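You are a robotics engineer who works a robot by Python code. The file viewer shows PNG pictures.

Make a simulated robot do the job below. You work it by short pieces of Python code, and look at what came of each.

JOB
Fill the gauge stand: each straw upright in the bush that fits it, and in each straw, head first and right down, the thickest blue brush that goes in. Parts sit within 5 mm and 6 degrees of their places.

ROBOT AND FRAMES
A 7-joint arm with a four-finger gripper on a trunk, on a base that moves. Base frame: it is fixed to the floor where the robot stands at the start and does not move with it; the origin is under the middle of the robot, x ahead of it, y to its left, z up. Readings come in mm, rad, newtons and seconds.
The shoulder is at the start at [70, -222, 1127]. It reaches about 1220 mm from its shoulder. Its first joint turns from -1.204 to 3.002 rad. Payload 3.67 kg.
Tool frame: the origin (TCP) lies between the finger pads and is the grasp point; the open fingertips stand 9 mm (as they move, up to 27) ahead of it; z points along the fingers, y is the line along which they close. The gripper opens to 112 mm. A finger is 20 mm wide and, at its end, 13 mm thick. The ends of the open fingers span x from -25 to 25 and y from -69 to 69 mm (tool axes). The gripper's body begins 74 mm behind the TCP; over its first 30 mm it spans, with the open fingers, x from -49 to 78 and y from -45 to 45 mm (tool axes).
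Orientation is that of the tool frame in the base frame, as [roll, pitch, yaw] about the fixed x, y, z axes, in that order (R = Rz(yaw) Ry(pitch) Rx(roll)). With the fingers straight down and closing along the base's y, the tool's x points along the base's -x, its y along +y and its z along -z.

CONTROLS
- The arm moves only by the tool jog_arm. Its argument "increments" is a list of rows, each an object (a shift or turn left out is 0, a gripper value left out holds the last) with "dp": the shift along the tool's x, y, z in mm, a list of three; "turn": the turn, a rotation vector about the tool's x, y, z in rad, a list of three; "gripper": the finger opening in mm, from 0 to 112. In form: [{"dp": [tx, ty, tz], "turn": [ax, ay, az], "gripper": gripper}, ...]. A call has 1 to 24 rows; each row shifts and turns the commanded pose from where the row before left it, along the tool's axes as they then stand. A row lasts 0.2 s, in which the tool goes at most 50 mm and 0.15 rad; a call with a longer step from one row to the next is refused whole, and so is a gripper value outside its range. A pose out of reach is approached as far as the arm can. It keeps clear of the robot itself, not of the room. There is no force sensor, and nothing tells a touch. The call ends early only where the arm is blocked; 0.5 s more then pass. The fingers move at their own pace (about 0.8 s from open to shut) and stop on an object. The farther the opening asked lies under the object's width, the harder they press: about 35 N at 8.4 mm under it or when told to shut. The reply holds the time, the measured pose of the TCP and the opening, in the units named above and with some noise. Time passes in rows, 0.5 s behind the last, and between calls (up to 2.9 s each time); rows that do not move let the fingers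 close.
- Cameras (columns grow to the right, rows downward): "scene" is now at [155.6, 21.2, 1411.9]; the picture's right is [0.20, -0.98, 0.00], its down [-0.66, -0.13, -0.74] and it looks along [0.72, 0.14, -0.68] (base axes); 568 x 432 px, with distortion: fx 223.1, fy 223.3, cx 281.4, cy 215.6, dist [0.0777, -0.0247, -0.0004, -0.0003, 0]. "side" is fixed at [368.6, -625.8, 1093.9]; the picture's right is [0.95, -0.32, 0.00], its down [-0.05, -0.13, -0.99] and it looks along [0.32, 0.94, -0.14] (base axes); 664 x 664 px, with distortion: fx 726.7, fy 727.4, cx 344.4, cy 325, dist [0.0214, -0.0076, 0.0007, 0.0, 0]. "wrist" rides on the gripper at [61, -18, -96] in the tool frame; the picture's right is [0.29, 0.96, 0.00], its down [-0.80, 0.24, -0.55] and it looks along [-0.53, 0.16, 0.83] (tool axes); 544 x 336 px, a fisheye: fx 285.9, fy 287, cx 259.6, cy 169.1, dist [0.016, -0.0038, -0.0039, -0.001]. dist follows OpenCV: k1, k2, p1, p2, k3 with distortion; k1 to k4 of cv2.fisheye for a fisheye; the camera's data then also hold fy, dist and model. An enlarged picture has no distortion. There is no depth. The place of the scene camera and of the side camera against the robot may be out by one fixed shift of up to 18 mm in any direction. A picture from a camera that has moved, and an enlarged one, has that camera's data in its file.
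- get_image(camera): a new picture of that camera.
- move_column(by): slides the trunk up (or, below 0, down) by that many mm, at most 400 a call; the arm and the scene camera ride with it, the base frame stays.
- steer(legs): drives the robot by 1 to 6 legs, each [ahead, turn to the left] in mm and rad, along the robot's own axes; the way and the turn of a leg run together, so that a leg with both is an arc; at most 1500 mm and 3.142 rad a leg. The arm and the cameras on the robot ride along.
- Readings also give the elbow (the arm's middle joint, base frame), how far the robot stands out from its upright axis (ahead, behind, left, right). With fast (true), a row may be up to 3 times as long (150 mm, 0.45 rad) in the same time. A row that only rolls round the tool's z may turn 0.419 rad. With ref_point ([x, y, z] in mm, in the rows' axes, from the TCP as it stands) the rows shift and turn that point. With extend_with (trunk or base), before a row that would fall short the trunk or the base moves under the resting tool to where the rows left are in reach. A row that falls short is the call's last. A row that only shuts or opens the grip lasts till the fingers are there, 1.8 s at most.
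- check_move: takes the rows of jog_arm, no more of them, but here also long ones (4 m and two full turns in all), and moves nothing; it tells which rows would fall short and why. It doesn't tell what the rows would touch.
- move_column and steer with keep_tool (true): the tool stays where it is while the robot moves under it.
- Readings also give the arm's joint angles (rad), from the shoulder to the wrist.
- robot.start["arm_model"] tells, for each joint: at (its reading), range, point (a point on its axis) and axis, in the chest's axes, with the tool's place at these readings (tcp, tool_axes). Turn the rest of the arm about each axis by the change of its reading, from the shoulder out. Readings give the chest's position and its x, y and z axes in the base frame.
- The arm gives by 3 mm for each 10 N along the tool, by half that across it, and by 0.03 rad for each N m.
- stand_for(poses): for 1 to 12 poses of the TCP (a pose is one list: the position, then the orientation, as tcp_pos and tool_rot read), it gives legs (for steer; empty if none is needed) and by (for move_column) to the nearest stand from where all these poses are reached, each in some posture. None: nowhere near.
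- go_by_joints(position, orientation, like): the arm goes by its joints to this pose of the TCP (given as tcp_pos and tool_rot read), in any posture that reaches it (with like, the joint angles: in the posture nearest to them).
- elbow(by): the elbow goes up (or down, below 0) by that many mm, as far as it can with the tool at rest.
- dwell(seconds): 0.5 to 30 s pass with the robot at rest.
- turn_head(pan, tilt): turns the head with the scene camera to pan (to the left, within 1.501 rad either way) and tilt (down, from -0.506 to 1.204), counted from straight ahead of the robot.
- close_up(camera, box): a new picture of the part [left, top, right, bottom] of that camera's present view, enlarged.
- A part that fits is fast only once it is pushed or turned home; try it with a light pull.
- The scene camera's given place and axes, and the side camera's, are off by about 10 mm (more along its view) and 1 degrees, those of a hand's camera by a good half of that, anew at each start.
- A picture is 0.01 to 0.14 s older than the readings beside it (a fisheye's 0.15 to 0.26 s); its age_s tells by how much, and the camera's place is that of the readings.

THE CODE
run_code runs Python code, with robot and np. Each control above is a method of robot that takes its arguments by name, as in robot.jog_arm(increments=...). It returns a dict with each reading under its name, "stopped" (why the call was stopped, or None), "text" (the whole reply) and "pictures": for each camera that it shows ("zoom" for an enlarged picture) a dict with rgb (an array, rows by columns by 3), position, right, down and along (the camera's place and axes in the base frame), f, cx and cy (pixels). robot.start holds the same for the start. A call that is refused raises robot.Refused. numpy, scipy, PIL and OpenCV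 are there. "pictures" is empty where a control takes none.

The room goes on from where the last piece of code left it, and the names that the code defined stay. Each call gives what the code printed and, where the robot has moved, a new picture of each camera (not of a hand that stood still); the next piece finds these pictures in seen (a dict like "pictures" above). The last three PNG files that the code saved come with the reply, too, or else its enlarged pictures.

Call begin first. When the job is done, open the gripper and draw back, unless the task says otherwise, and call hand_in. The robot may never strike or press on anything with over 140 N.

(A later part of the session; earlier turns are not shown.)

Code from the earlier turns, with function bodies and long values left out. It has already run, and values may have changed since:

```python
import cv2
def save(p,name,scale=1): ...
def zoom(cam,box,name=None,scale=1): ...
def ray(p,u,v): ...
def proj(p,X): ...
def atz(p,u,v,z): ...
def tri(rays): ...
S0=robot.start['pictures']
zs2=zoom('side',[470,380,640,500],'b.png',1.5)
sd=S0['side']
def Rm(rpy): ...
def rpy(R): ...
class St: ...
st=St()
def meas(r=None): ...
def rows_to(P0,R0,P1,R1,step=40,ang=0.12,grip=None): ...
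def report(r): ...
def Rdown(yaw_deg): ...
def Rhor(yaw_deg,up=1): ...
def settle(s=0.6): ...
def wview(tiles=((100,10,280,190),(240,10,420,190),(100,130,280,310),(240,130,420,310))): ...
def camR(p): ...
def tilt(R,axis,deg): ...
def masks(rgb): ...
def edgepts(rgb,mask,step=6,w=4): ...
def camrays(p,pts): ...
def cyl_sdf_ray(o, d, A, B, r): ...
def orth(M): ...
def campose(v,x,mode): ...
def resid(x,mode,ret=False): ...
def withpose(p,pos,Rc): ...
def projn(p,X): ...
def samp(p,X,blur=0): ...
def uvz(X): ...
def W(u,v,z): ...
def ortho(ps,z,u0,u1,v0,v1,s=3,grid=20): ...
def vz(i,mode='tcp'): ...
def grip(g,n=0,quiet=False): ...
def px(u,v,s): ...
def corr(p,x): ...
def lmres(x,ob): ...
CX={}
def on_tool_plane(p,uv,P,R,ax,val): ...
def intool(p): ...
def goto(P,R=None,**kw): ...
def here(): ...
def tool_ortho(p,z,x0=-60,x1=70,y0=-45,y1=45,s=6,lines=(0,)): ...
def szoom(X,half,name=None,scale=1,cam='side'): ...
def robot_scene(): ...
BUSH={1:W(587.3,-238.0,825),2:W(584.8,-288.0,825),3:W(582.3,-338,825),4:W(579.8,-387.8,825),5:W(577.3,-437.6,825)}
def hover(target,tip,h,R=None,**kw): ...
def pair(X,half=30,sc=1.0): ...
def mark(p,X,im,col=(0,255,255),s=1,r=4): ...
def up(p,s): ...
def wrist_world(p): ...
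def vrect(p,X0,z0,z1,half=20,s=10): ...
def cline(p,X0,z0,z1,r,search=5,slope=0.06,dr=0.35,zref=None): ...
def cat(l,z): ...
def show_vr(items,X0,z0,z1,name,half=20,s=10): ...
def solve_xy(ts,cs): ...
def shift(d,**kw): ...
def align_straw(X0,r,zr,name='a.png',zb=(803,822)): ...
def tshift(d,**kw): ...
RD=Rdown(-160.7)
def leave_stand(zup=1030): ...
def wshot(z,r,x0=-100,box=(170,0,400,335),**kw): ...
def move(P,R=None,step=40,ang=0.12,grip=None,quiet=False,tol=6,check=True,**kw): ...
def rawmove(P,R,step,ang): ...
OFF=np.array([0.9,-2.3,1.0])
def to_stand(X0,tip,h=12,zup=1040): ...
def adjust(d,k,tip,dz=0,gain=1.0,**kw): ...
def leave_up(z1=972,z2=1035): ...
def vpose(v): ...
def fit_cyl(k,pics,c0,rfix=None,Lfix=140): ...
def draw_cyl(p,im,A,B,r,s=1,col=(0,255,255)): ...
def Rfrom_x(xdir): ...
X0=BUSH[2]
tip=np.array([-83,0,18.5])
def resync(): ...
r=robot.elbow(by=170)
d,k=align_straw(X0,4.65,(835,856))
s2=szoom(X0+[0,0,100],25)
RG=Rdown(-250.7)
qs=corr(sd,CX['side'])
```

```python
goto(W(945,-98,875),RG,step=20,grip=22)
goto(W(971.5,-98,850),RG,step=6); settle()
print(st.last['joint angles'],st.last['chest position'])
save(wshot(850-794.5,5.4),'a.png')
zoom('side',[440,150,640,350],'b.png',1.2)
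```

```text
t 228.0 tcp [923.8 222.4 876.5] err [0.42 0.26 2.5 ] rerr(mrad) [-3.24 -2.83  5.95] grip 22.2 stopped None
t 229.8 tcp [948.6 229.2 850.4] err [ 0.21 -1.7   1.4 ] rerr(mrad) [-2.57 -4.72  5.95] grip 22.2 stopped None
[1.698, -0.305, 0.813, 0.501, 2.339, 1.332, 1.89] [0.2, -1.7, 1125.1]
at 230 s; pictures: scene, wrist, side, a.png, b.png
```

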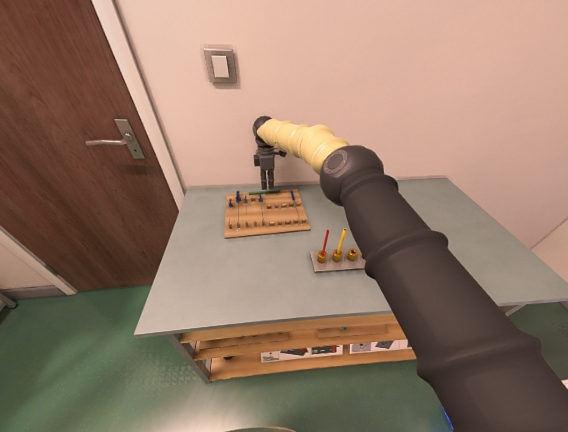

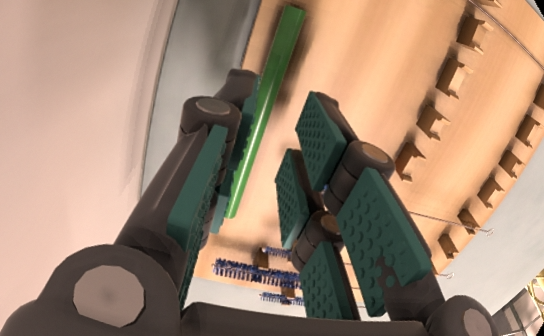

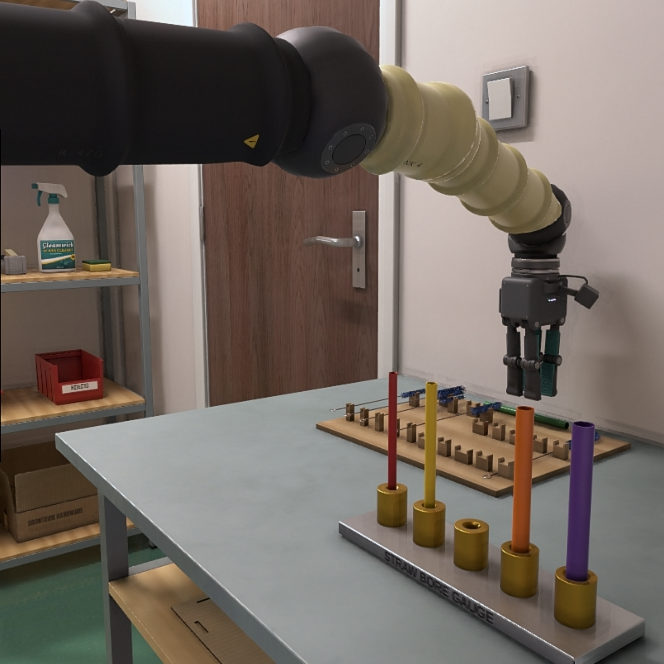

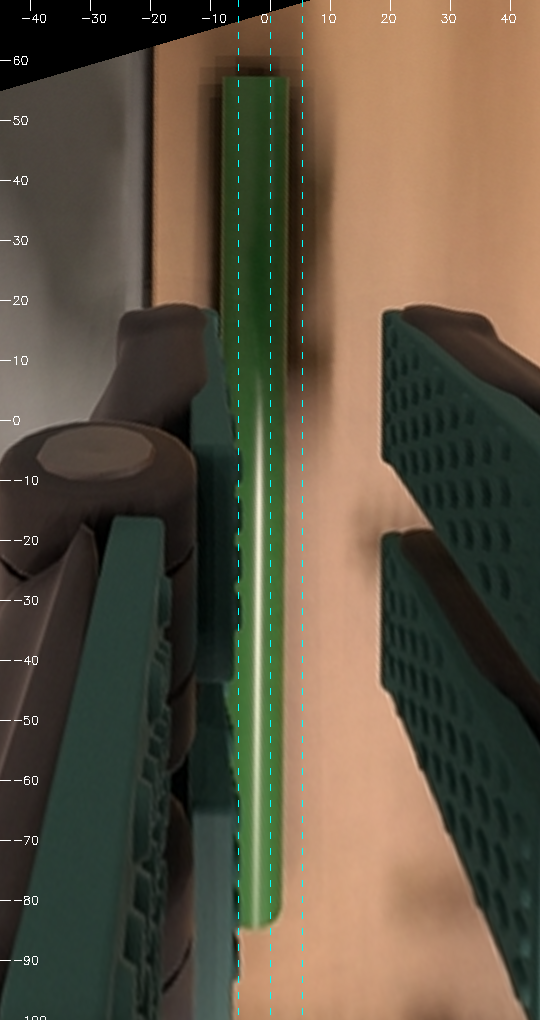

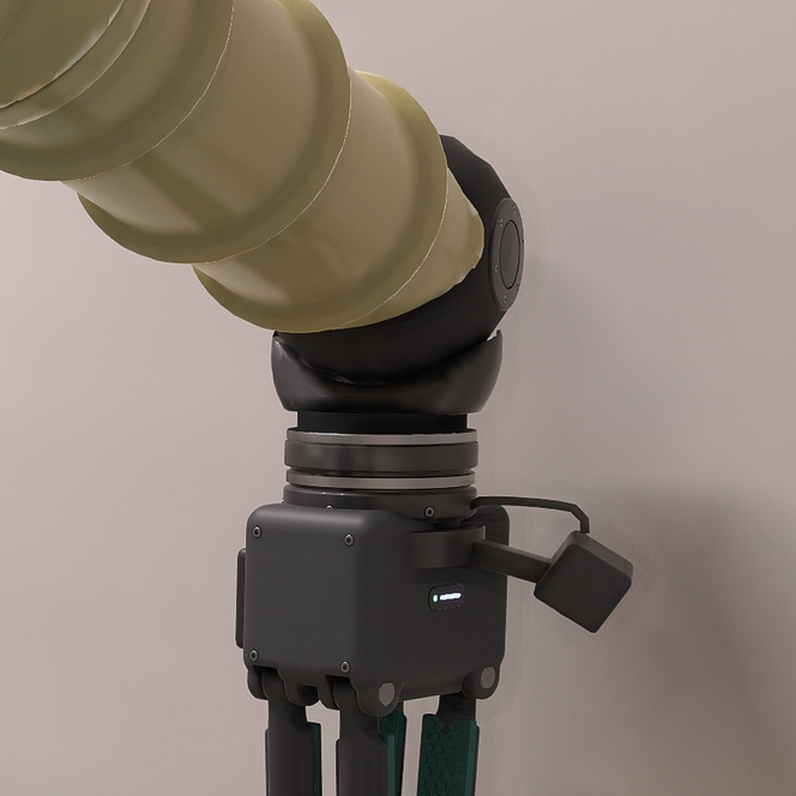

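```python
RG2=Rdown(-250.7-0.3)
goto(W(974,-98,828),RG2,step=6)
goto(W(974,-98,818),RG2,step=2.5); settle(0.5); report(st.last)
save(wshot(23,5.4),'a.png')
szoom(W(974,-98,800),50,'b.png',1.3)
```

```text
t 231.5 tcp [951.4 228.7 828.7] err [ 0.65 -3.03  1.7 ] rerr(mrad) [-1.34 -5.32  2.19] grip 22.2 stopped None
t 232.6 tcp [950.1 229.4 820.2] err [-0.65 -2.33  3.2 ] rerr(mrad) [-1.33 -5.32  4.19] grip 22.2 stopped None
t 233.1 tcp [950.1 229.4 820.3] err [-0.65 -2.33  3.3 ] rerr(mrad) [-1.34 -5.32  2.19] grip 22.2 stopped None
at 233 s; pictures: scene, wrist, side, a.png, b.png
```

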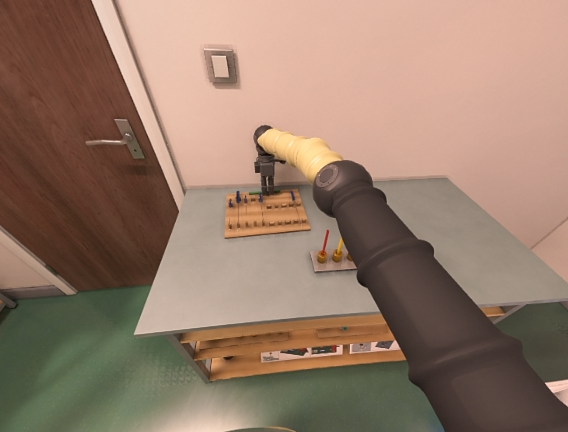

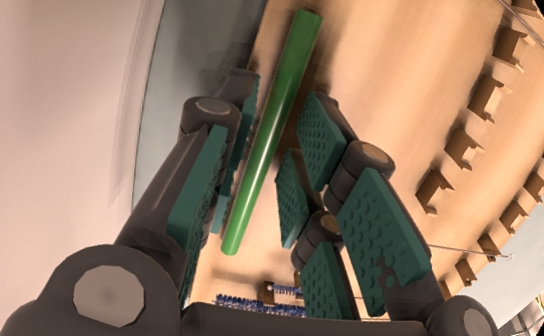

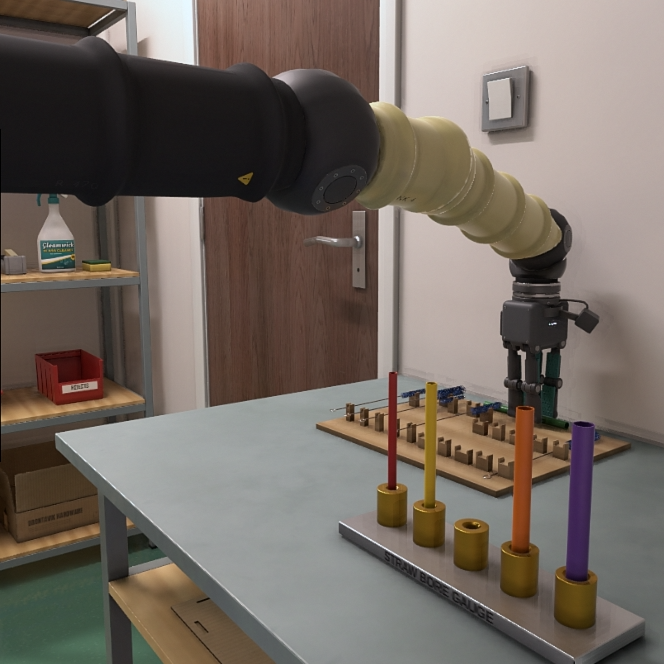

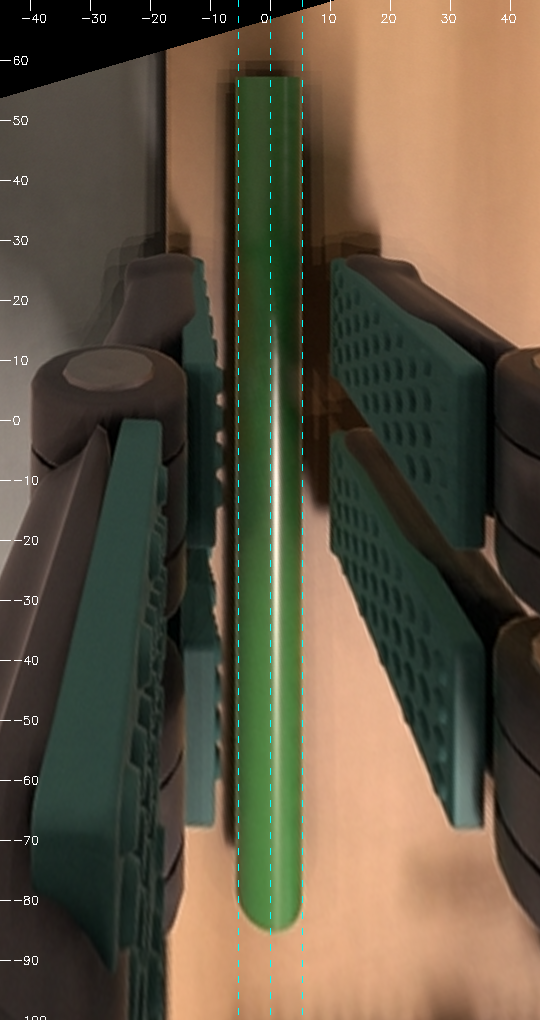

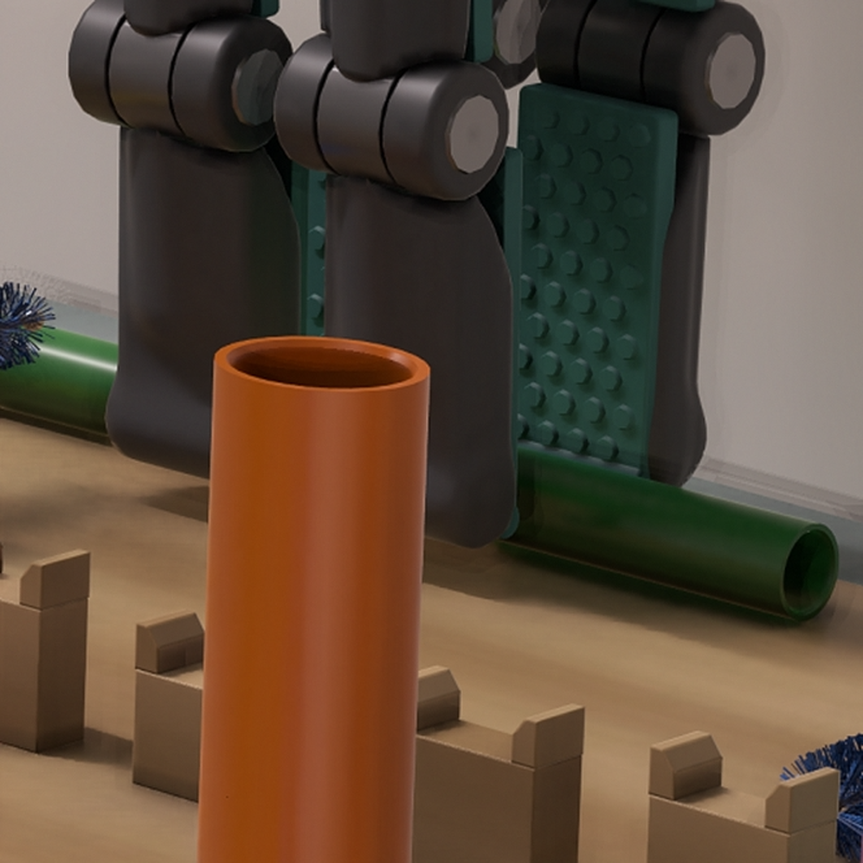

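```python
shift([0.4,0.1,-3.2],step=1.6); settle(0.5); report(st.last)
a=szoom(W(974,-115,797),28)
grip(6.5,2)
b=szoom(W(974,-115,797),28)
save(np.hstack([a['rgb'],b['rgb']]),'b.png')
shift([0,0,15],step=4); settle(0.5)
save(wshot(22,5.4),'a.png')
```

```text
t 234.0 tcp [952.3 230.7 816.3] err [ 1.15 -1.13  2.5 ] rerr(mrad) [-1.34 -5.32  2.19] grip 22.2 stopped None
t 234.5 tcp [952.3 230.5 816.8] err [ 1.15 -1.33  3.  ] rerr(mrad) [-1.34 -5.32  2.19] grip 22.2 stopped None
t 235.4 tcp [952.7 231.4 817.4] err [ 1.55 -0.43  3.6 ] rerr(mrad) [-1.34 -5.32  2.19] grip 11.2 stopped None
t 236.7 tcp [950.6 230.9 831.4] err [-0.55 -0.93  2.6 ] rerr(mrad) [-1.34 -5.32  2.19] grip 11.2 stopped None
at 237 s; pictures: scene, wrist, side, b.png, a.png
```

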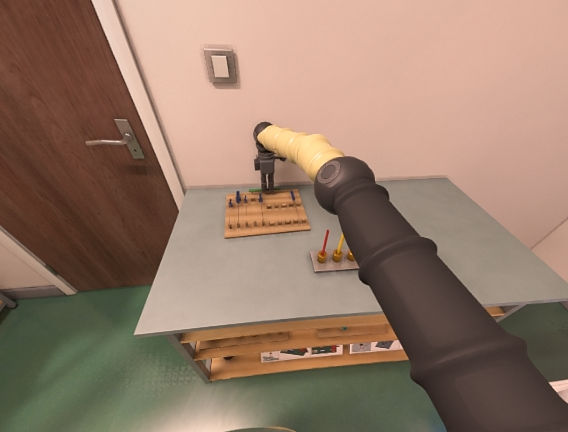

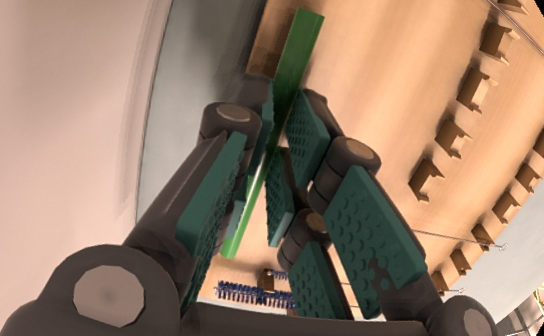

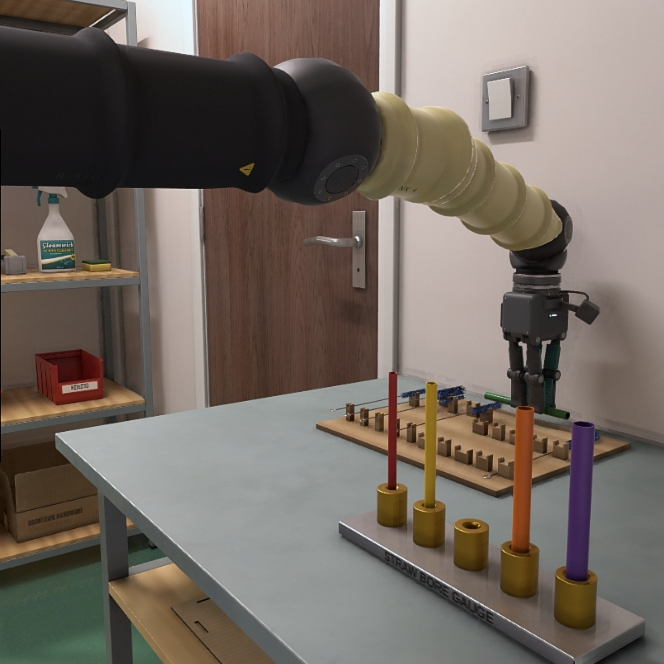

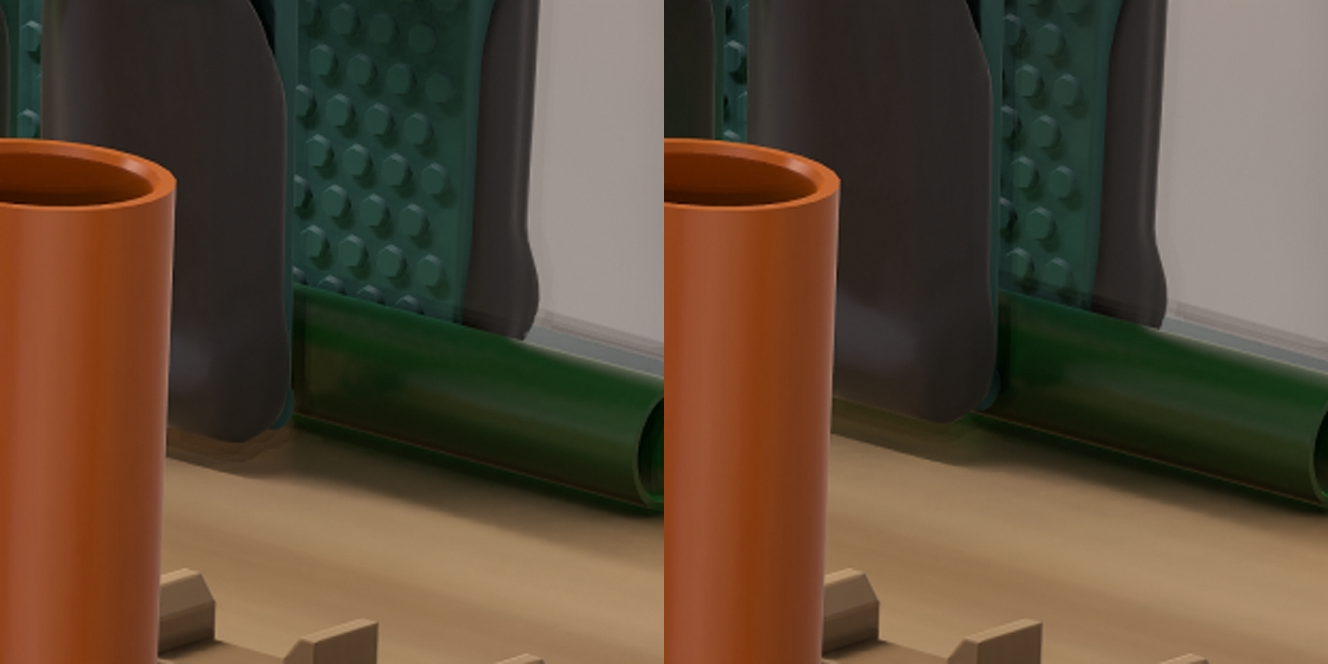

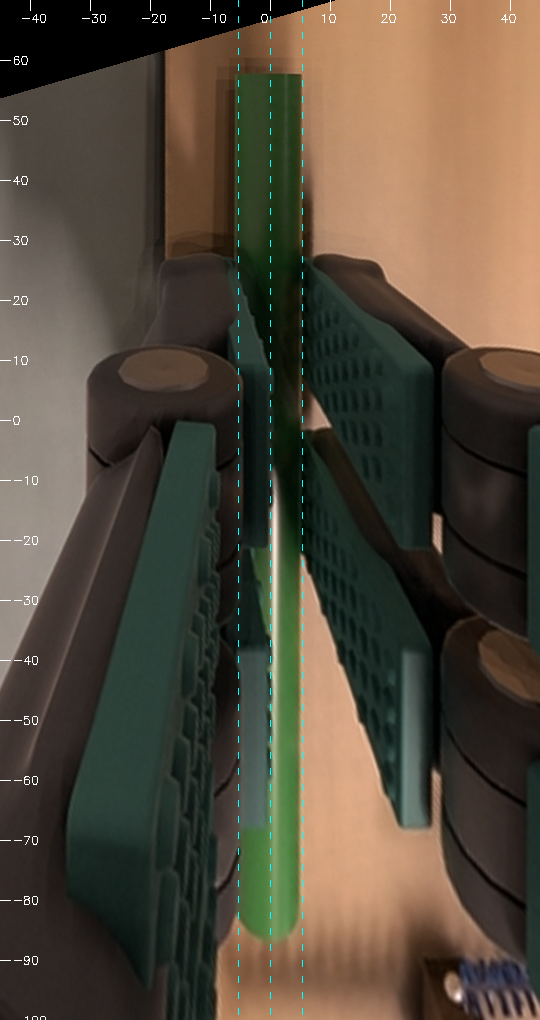

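```python
goto(W(965,-98,865),RG2,step=10,quiet=True)
goto(W(850,-110,930),RG2,step=25,quiet=True)
goto(W(790,-160,1000),RD,ang=0.1)
X0=BUSH[3]; tip=np.array([-85,0,22.5]); RH=Rhor(26)
P=X0+[0,0,10]-RH@tip
goto(W(720,-270,1045),tilt(RH,'y',-50),quiet=True)
goto([P[0]+10,P[1]+4,1045],tilt(RH,'y',-20))
goto([P[0],P[1],975],RH,step=20,ang=0.08)
print(st.last['joint angles'],st.last['elbow'])
```

```text
t 243.6 tcp [ 797.1  110.3 1002.9] err [-0.49 -2.1   3.9 ] rerr(mrad) [-4.56 -6.91  3.13] grip 11.2 stopped None
t 247.3 tcp [ 648.7 -129.5 1045.9] err [-0.72 -0.75  1.9 ] rerr(mrad) [-0.85 -1.83  0.9 ] grip 11.2 stopped None
t 249.5 tcp [ 638.7 -132.5  976.4] err [-0.72  0.25  2.4 ] rerr(mrad) [ 1.87 -3.3  -0.19] grip 11.2 stopped None
[1.672, 1.105, 1.028, 2.473, -0.555, 0.99, 1.948] [330.5, -671.7, 1135.5]
at 250 s; pictures: scene, wrist, side
```

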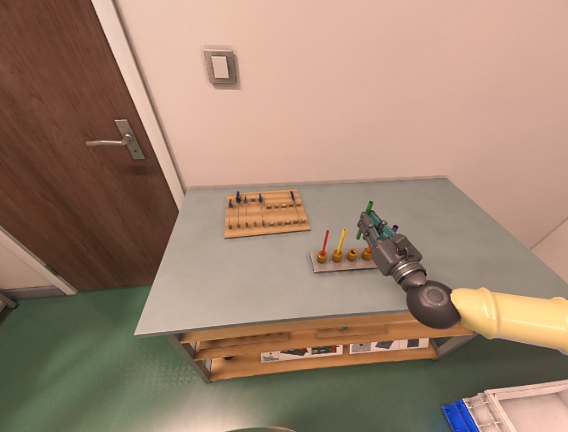

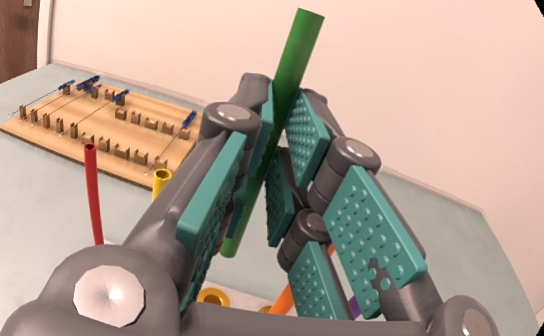

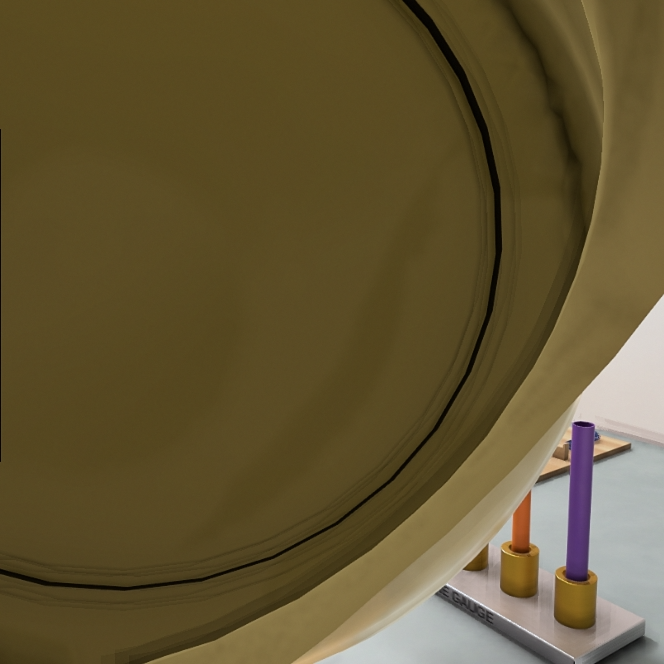

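```python
hover(X0,tip,20,step=15)
r=robot.elbow(by=190); st.last=r; print(r['elbow'],r['joint angles']); report(r)
hover(X0,tip,8,step=5)
d,k=align_straw(X0,5.55,(838,858))
```

```text
t 250.7 tcp [ 639.4 -133.6  930.9] err [-0.02 -0.85  1.9 ] rerr(mrad) [ 1.93 -4.39  0.81] grip 11.2 stopped None
[363.6, -650.9, 1148.4] [1.621, 1.03, 0.894, 2.396, -0.74, 1.07, 2.072]
t 252.6 tcp [ 639.5 -133.3  930.5] err [ 0.08 -0.55  1.5 ] rerr(mrad) [ 1.29 -2.48  1.81] grip 11.2 stopped None
t 253.7 tcp [ 639.  -133.7  919.3] err [-0.42 -0.95  2.3 ] rerr(mrad) [ 1.35 -2.45  0.81] grip 11.2 stopped None
straw -1.31 lean 0.0 r 5.9 bush 3.89 14.1
straw -2.0 lean 0.0 r 5.5 bush 0.14 13.85
offset [-4.03  3.45  0.  ] lean mrad [ 0. -0.  0.]
at 254 s; pictures: scene, wrist, side, a.png
```

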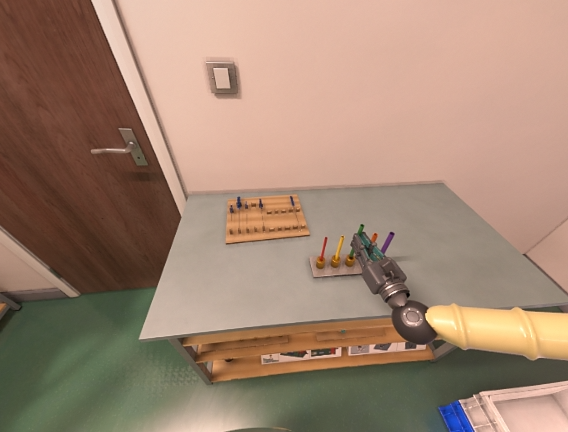

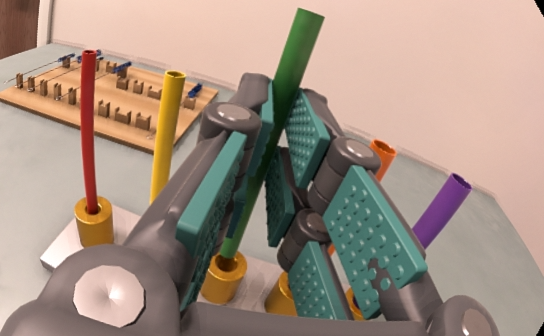

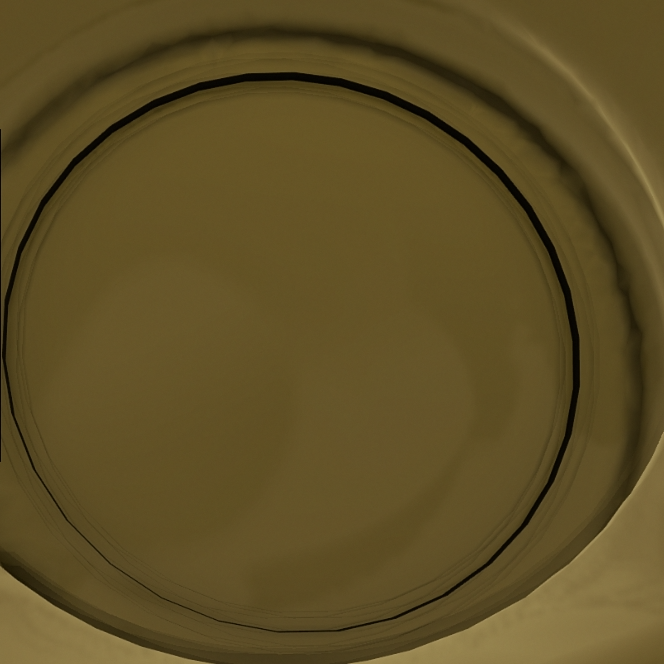

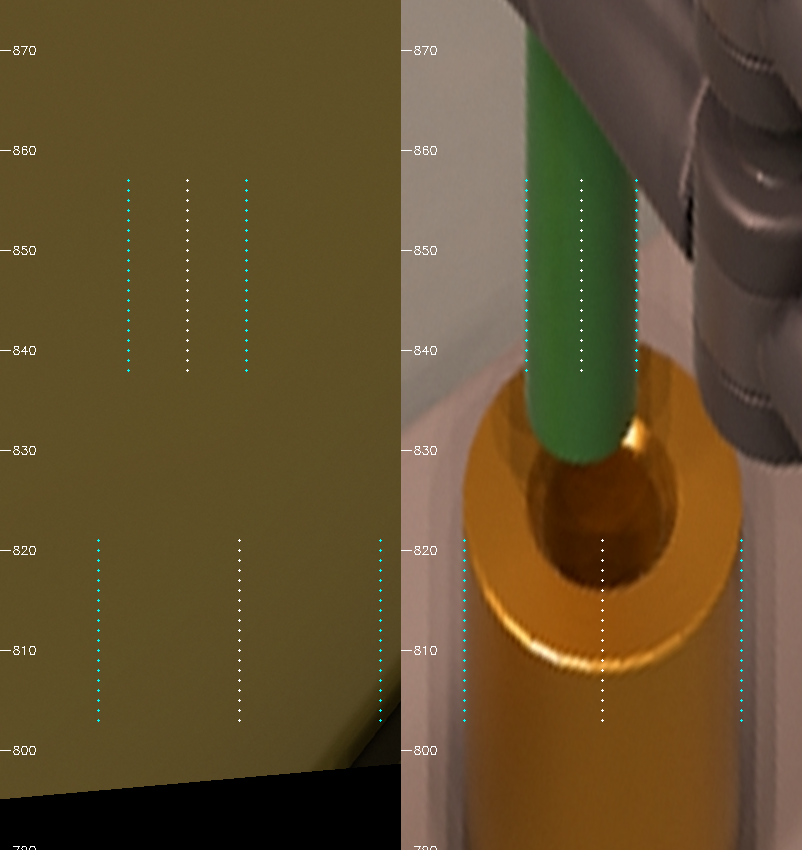

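```python
hover(X0,tip,18,step=8)
r=robot.elbow(by=-170); st.last=r; print(r['text']); report(r)
```

```text
t 254.8 tcp [ 638.5 -134.8  930.6] err [-0.92 -2.05  3.6 ] rerr(mrad) [ 1.83 -3.32  0.81] grip 11.2 stopped None
time_s: 257.6
tcp_pos: [638.7, -134.9, 931.0]
tool_rot: [-0.04, -1.569, -2.645]
grip_width: 11.2
joint angles: [0.798, 1.122, 1.819, 2.395, -0.63, 0.799, 1.676]
elbow: [262.0, -671.9, 984.8]
trunk travel left (down, up): [-604.0, 236.0]
robot x, y, heading: [-1.8, 1.3, 0.001]
stands out: [671.0, 280.0, 300.0, 756.0]
chest position: [0.0, -0.6, 1157.9]
chest axes: [[1.0, 0.0001, -0.0001], [-0.0001, 1.0, 0.0006], [0.0001, -0.0006, 1.0]]
head pan, tilt: [0.197, 0.745]
t 257.6 tcp [ 638.7 -134.9  931. ] err [-0.72 -2.15  4.  ] rerr(mrad) [ 0.85 -1.58  2.81] grip 11.2 stopped None
at 258 s; pictures: scene, wrist, side
```

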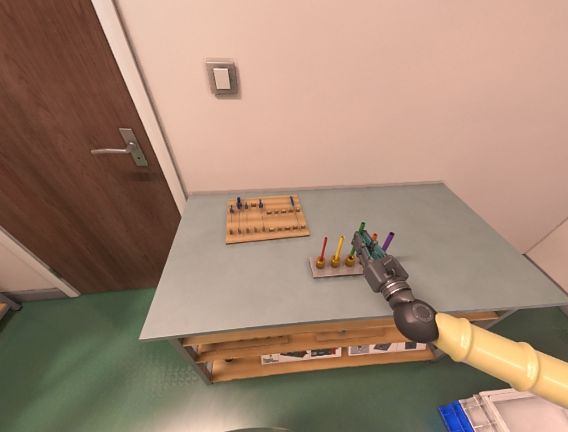

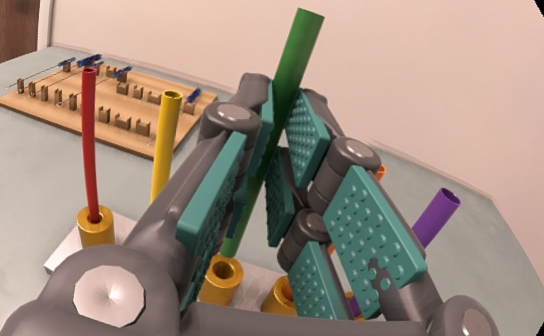

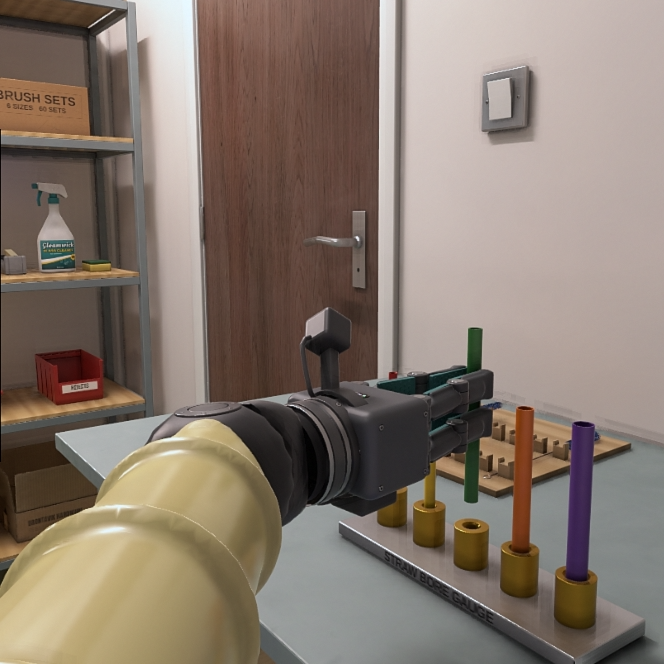

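```python
OFF=np.array([0,-1.6,2.8])
hover(X0,tip,9,step=5)
d,k=align_straw(X0,5.55,(839,858))
adjust(d,k*0,tip,dz=-4,gain=0.9)
d,k=align_straw(X0,5.55,(836,856),name='b.png')
```

```text
t 258.5 tcp [ 640.6 -135.3  918.9] err [ 0.28 -1.85  2.7 ] rerr(mrad) [ 1.95 -3.26  3.81] grip 11.2 stopped None
straw 0.22 lean 0.0 r 5.5 bush -0.04 13.75
straw -1.28 lean 0.0 r 5.5 bush 0.08 13.8
offset [0.93 1.14 0.  ] lean mrad [ 0. -0.  0.]
t 259.7 tcp [ 639.1 -136.7  913.8] err [-0.38 -2.23  1.6 ] rerr(mrad) [ 1.7  -2.22 -0.19] grip 11.2 stopped None
straw 0.13 lean 0.0 r 5.55 bush -0.04 13.75
straw -0.0 lean 0.01 r 5.55 bush 0.08 13.8
offset [0.22 0.05 0.  ] lean mrad [-4.98 -8.94  0.  ]
at 260 s; pictures: scene, wrist, side, a.png, b.png
```

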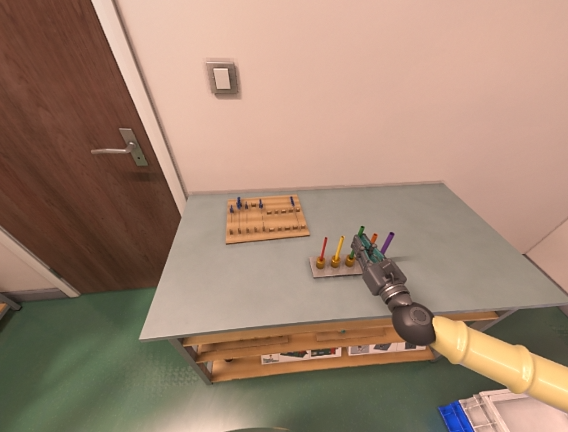

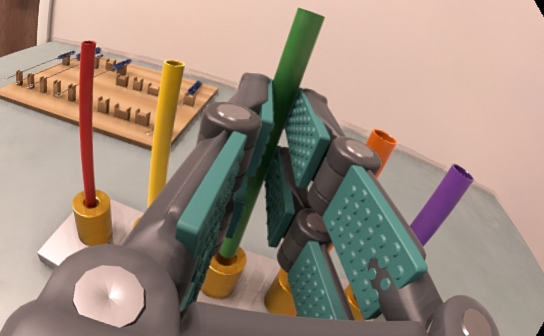

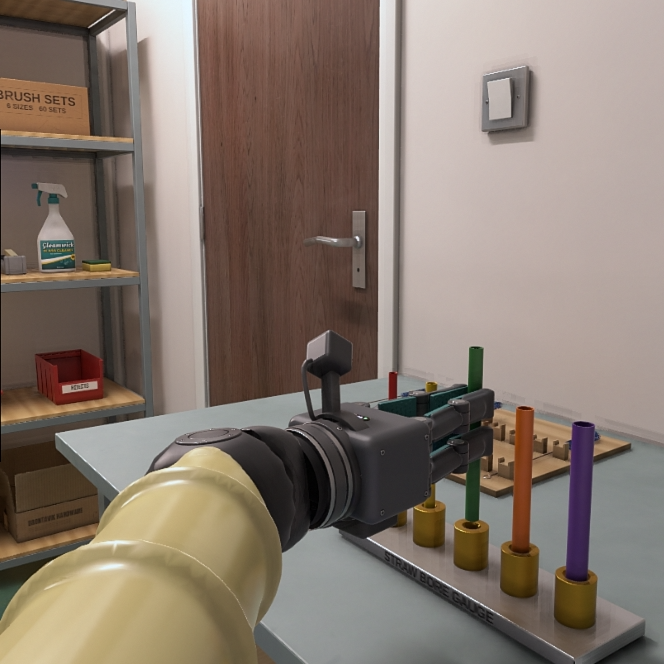

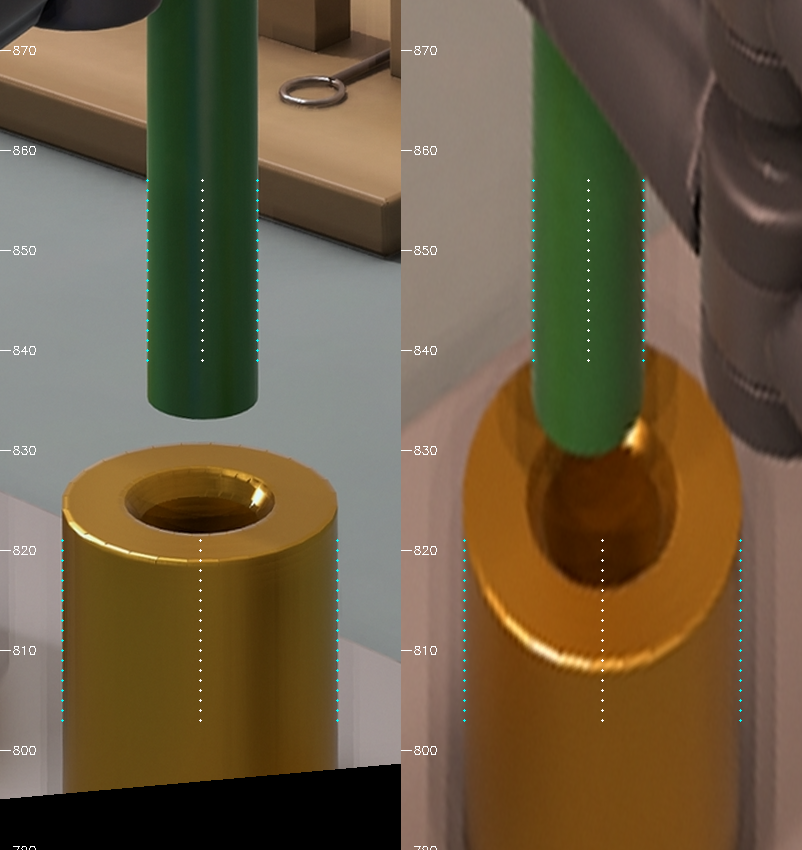

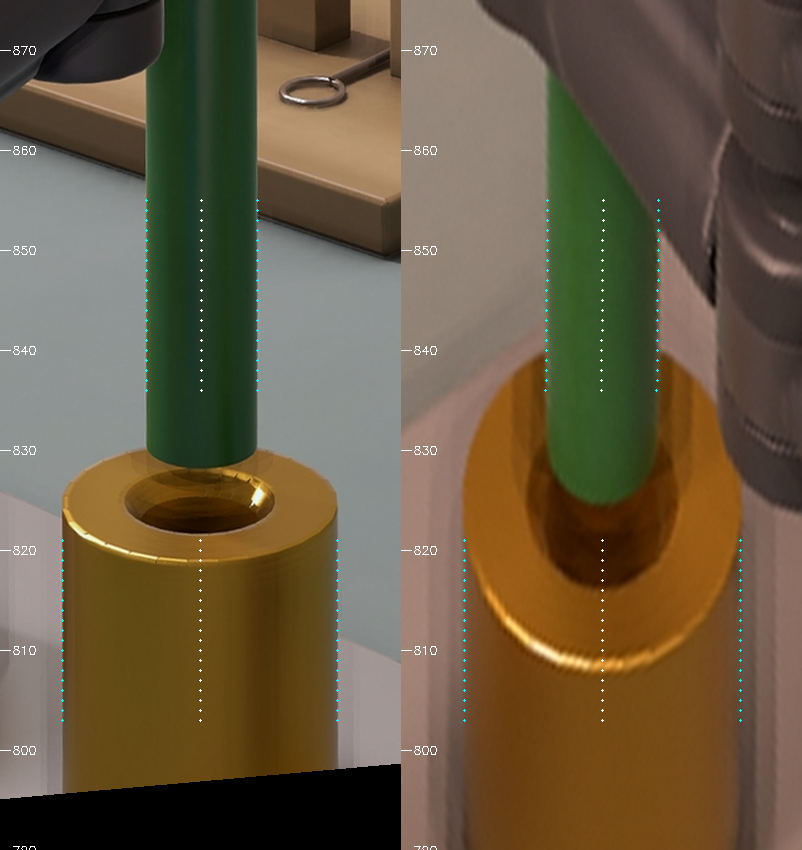

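```python
shift([0,0,-15],step=3); settle(0.5)
w1=wshot(22.5,5.55)
def top_of(im,col):
    m=masks(im).get(col); rows=np.where(m[:,250:290].any(1))[0]; return 70-rows.min()/6
t=top_of(w1,'green'); print('top in tool',t)
assert abs(t-57.7)<1
shift([0,0,-19],step=4); settle(0.5); w2=wshot(22.5,5.55)
grip(24,3)
save(np.hstack([w1,w2]),'a.png')
s2=szoom(X0+[0,0,100],25); show_vr([(s2,[])],X0,905,945,'b.png')
```

```text
t 261.6 tcp [ 639.8 -135.3  898.9] err [ 0.32 -0.83  1.7 ] rerr(mrad) [ 1.74 -3.37  0.81] grip 11.2 stopped None
top in tool 57.5
t 263.4 tcp [ 640.  -136.5  880.8] err [ 0.52 -2.03  2.6 ] rerr(mrad) [ 1.14 -1.39 -0.19] grip 11.2 stopped None
t 265.0 tcp [ 640.1 -136.8  880.7] err [ 0.62 -2.33  2.5 ] rerr(mrad) [ 1.54 -2.34  0.81] grip 23.7 stopped None
at 265 s; pictures: scene, wrist, side, a.png, b.png
```

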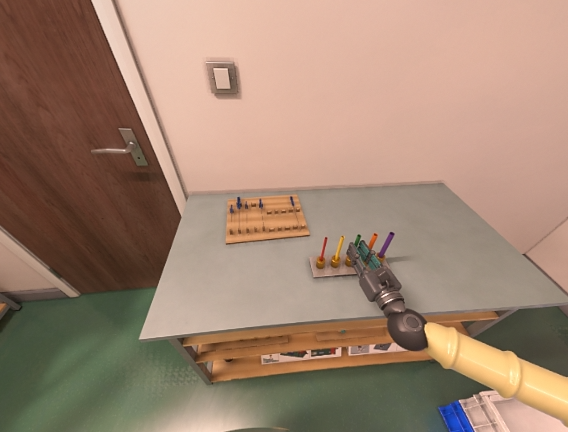

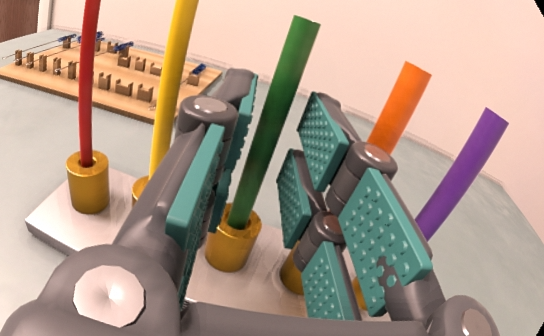

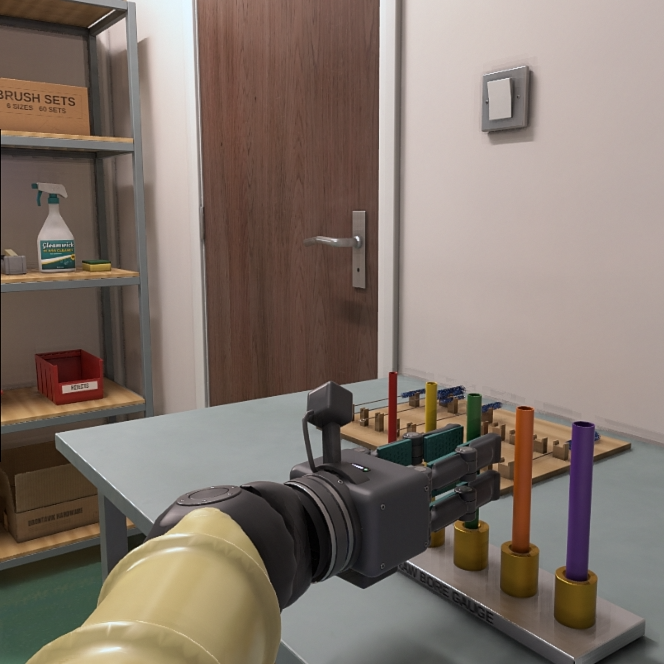

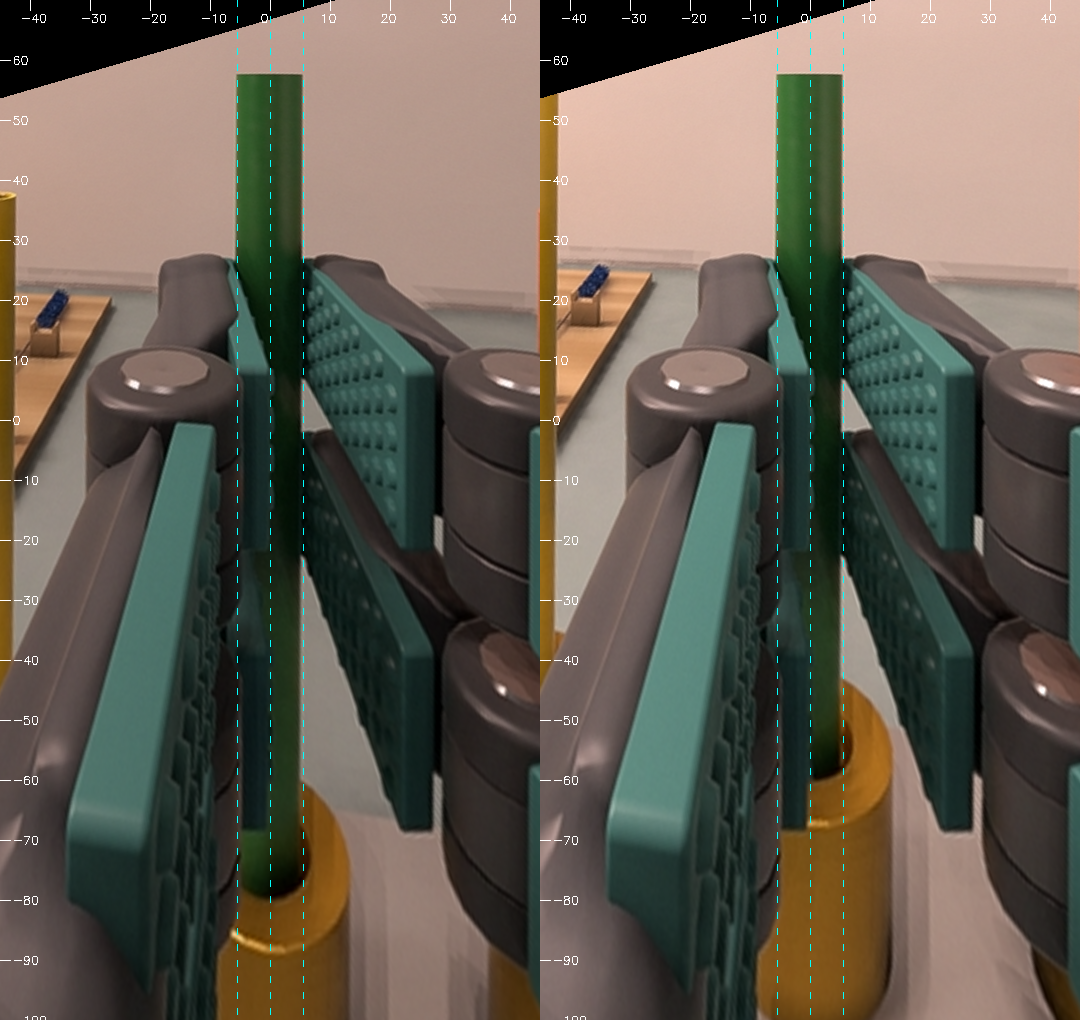

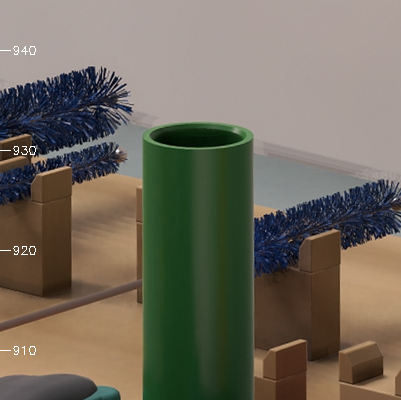

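```python
leave_up()
goto(W(790,-170,1010),RD,grip=90,quiet=True)
print(st.last['joint angles'],st.last['elbow'])
goto(W(880,-200,865),RD); settle()
hb=[wrist_world(zoom('wrist',[210,0,370,160]))]
goto(W(880,-60,875),RD); settle()
hb.append(wrist_world(zoom('wrist',[210,0,370,160])))
goto(W(890,25,875),RD); settle()
hb.append(wrist_world(zoom('wrist',[180,0,380,200])))
save(np.hstack([ortho([hb[2]],809,870,985,-15,75,s=8,grid=10),ortho([hb[1]],809,870,985,-80,-45,s=8,grid=10),ortho([hb[0]],794.5,870,985,-222,-187,s=8,grid=10)]),'a.png')
```

```text
t 268.3 tcp [ 654.8 -125.7 1033.9] err [ 0.32 -1.23  1.7 ] rerr(mrad) [-3.09 -1.08  6.97] grip 23.7 stopped None
[1.614, 0.264, 1.681, 1.433, 1.593, 1.702, 0.834] [579.6, -324.1, 1170.7]
t 271.6 tcp [897.4 101.9 865.8] err [ 0.75 -1.79  3.6 ] rerr(mrad) [-3.11  1.03  2.15] grip 89.4 stopped None
t 273.4 tcp [849.2 232.2 872.9] err [-1.18 -3.62  0.7 ] rerr(mrad) [-4.   -2.47  2.15] grip 89.4 stopped None
t 275.0 tcp [831.6 316.2 875.3] err [-0.12 -3.15  3.1 ] rerr(mrad) [-4.33 -1.52  2.15] grip 89.4 stopped None
at 276 s; pictures: scene, wrist, side, a.png
```

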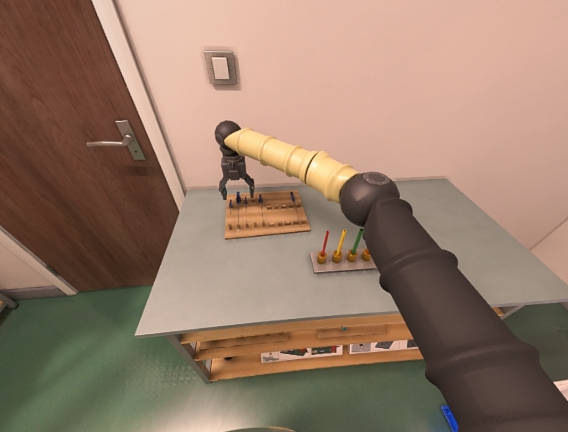

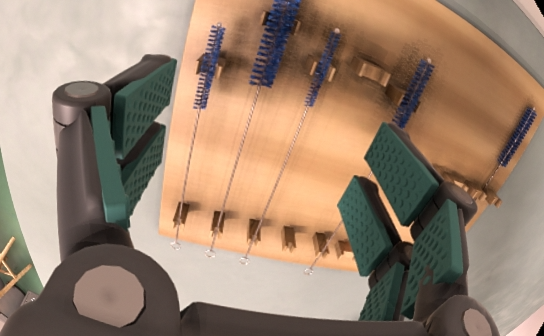

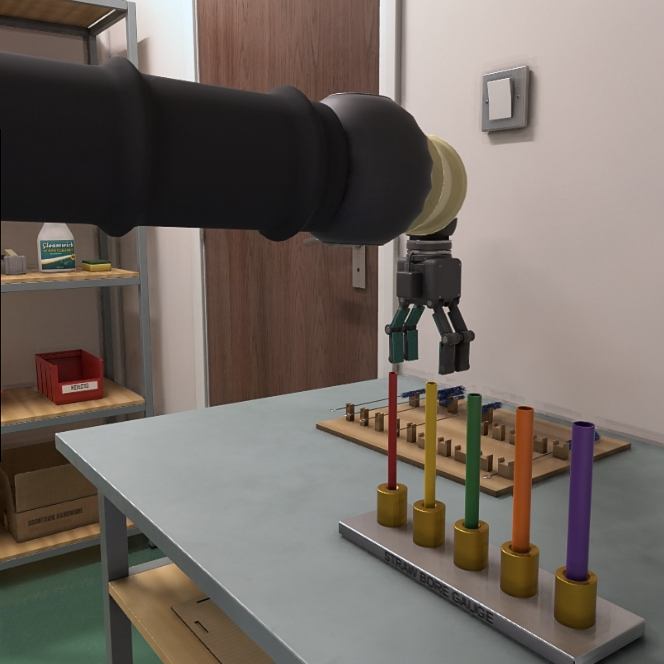

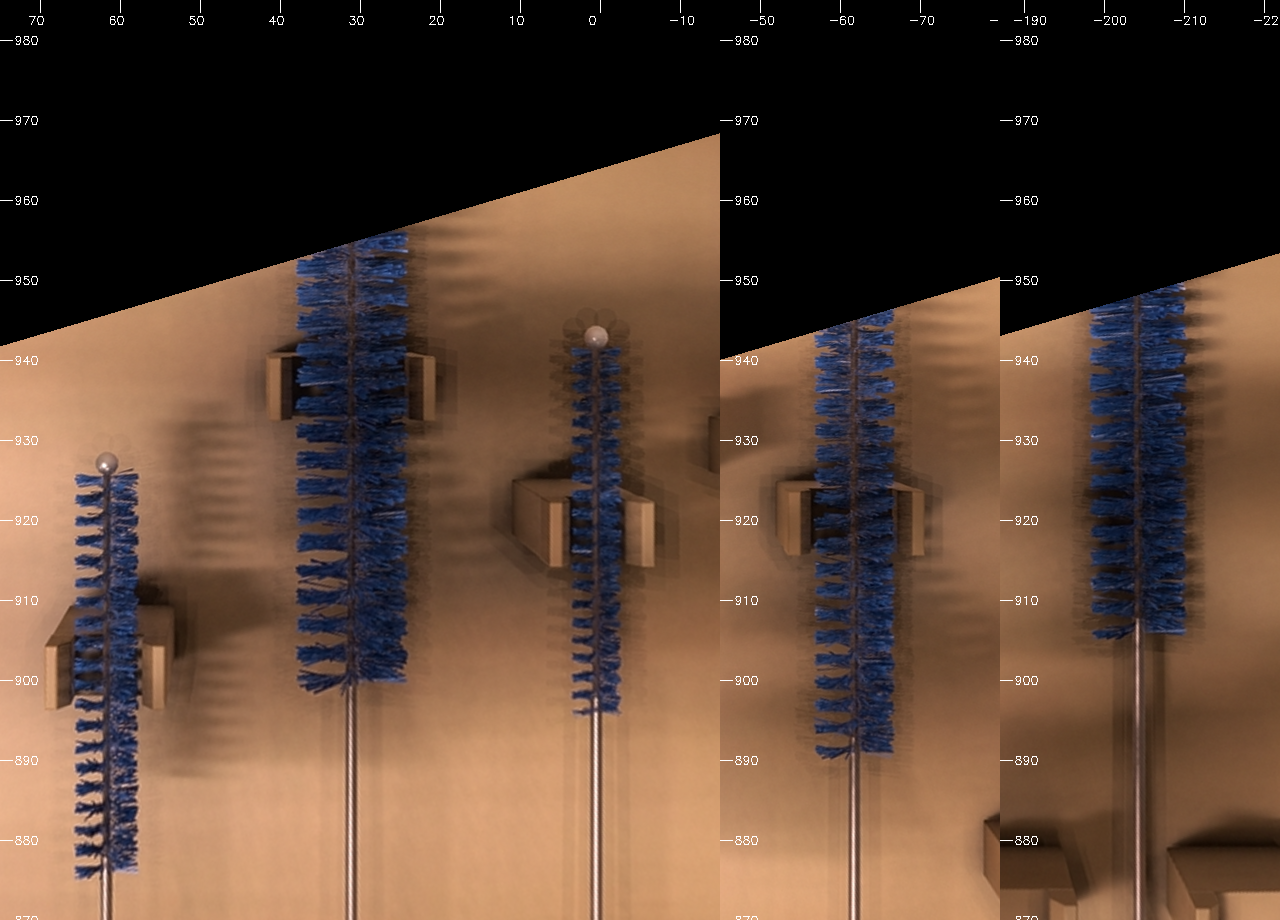

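```python
goto(W(740,-60,1020),RD,quiet=True)
ims=[]
for pan,ti in ((1.5,1.0),(-1.5,1.0),(1.2,0.35),(-1.0,0.4)):
    r=robot.turn_head(pan=pan,tilt=ti); st.last=r; p=robot_scene(); im=p['rgb'].copy()
    for a in np.linspace(0,6.28,60):
        X=np.array([-100+310*np.cos(a),310*np.sin(a),0])
        if (X-p['position'])@p['along']>0.6*np.linalg.norm(X-p['position']):
            u,v=proj(p,X); cv2.circle(im,(int(u),int(v)),1,(255,255,0),-1)
    ims.append(im)
save(np.vstack([np.hstack(ims[:2]),np.hstack(ims[2:])]),'a.png')
r=robot.turn_head(pan=0.199,tilt=0.745); st.last=r
zoom('scene',[170,290,470,400],'b.png',2)
```

```text
at 289 s; pictures: scene, wrist, side, a.png, b.png
```

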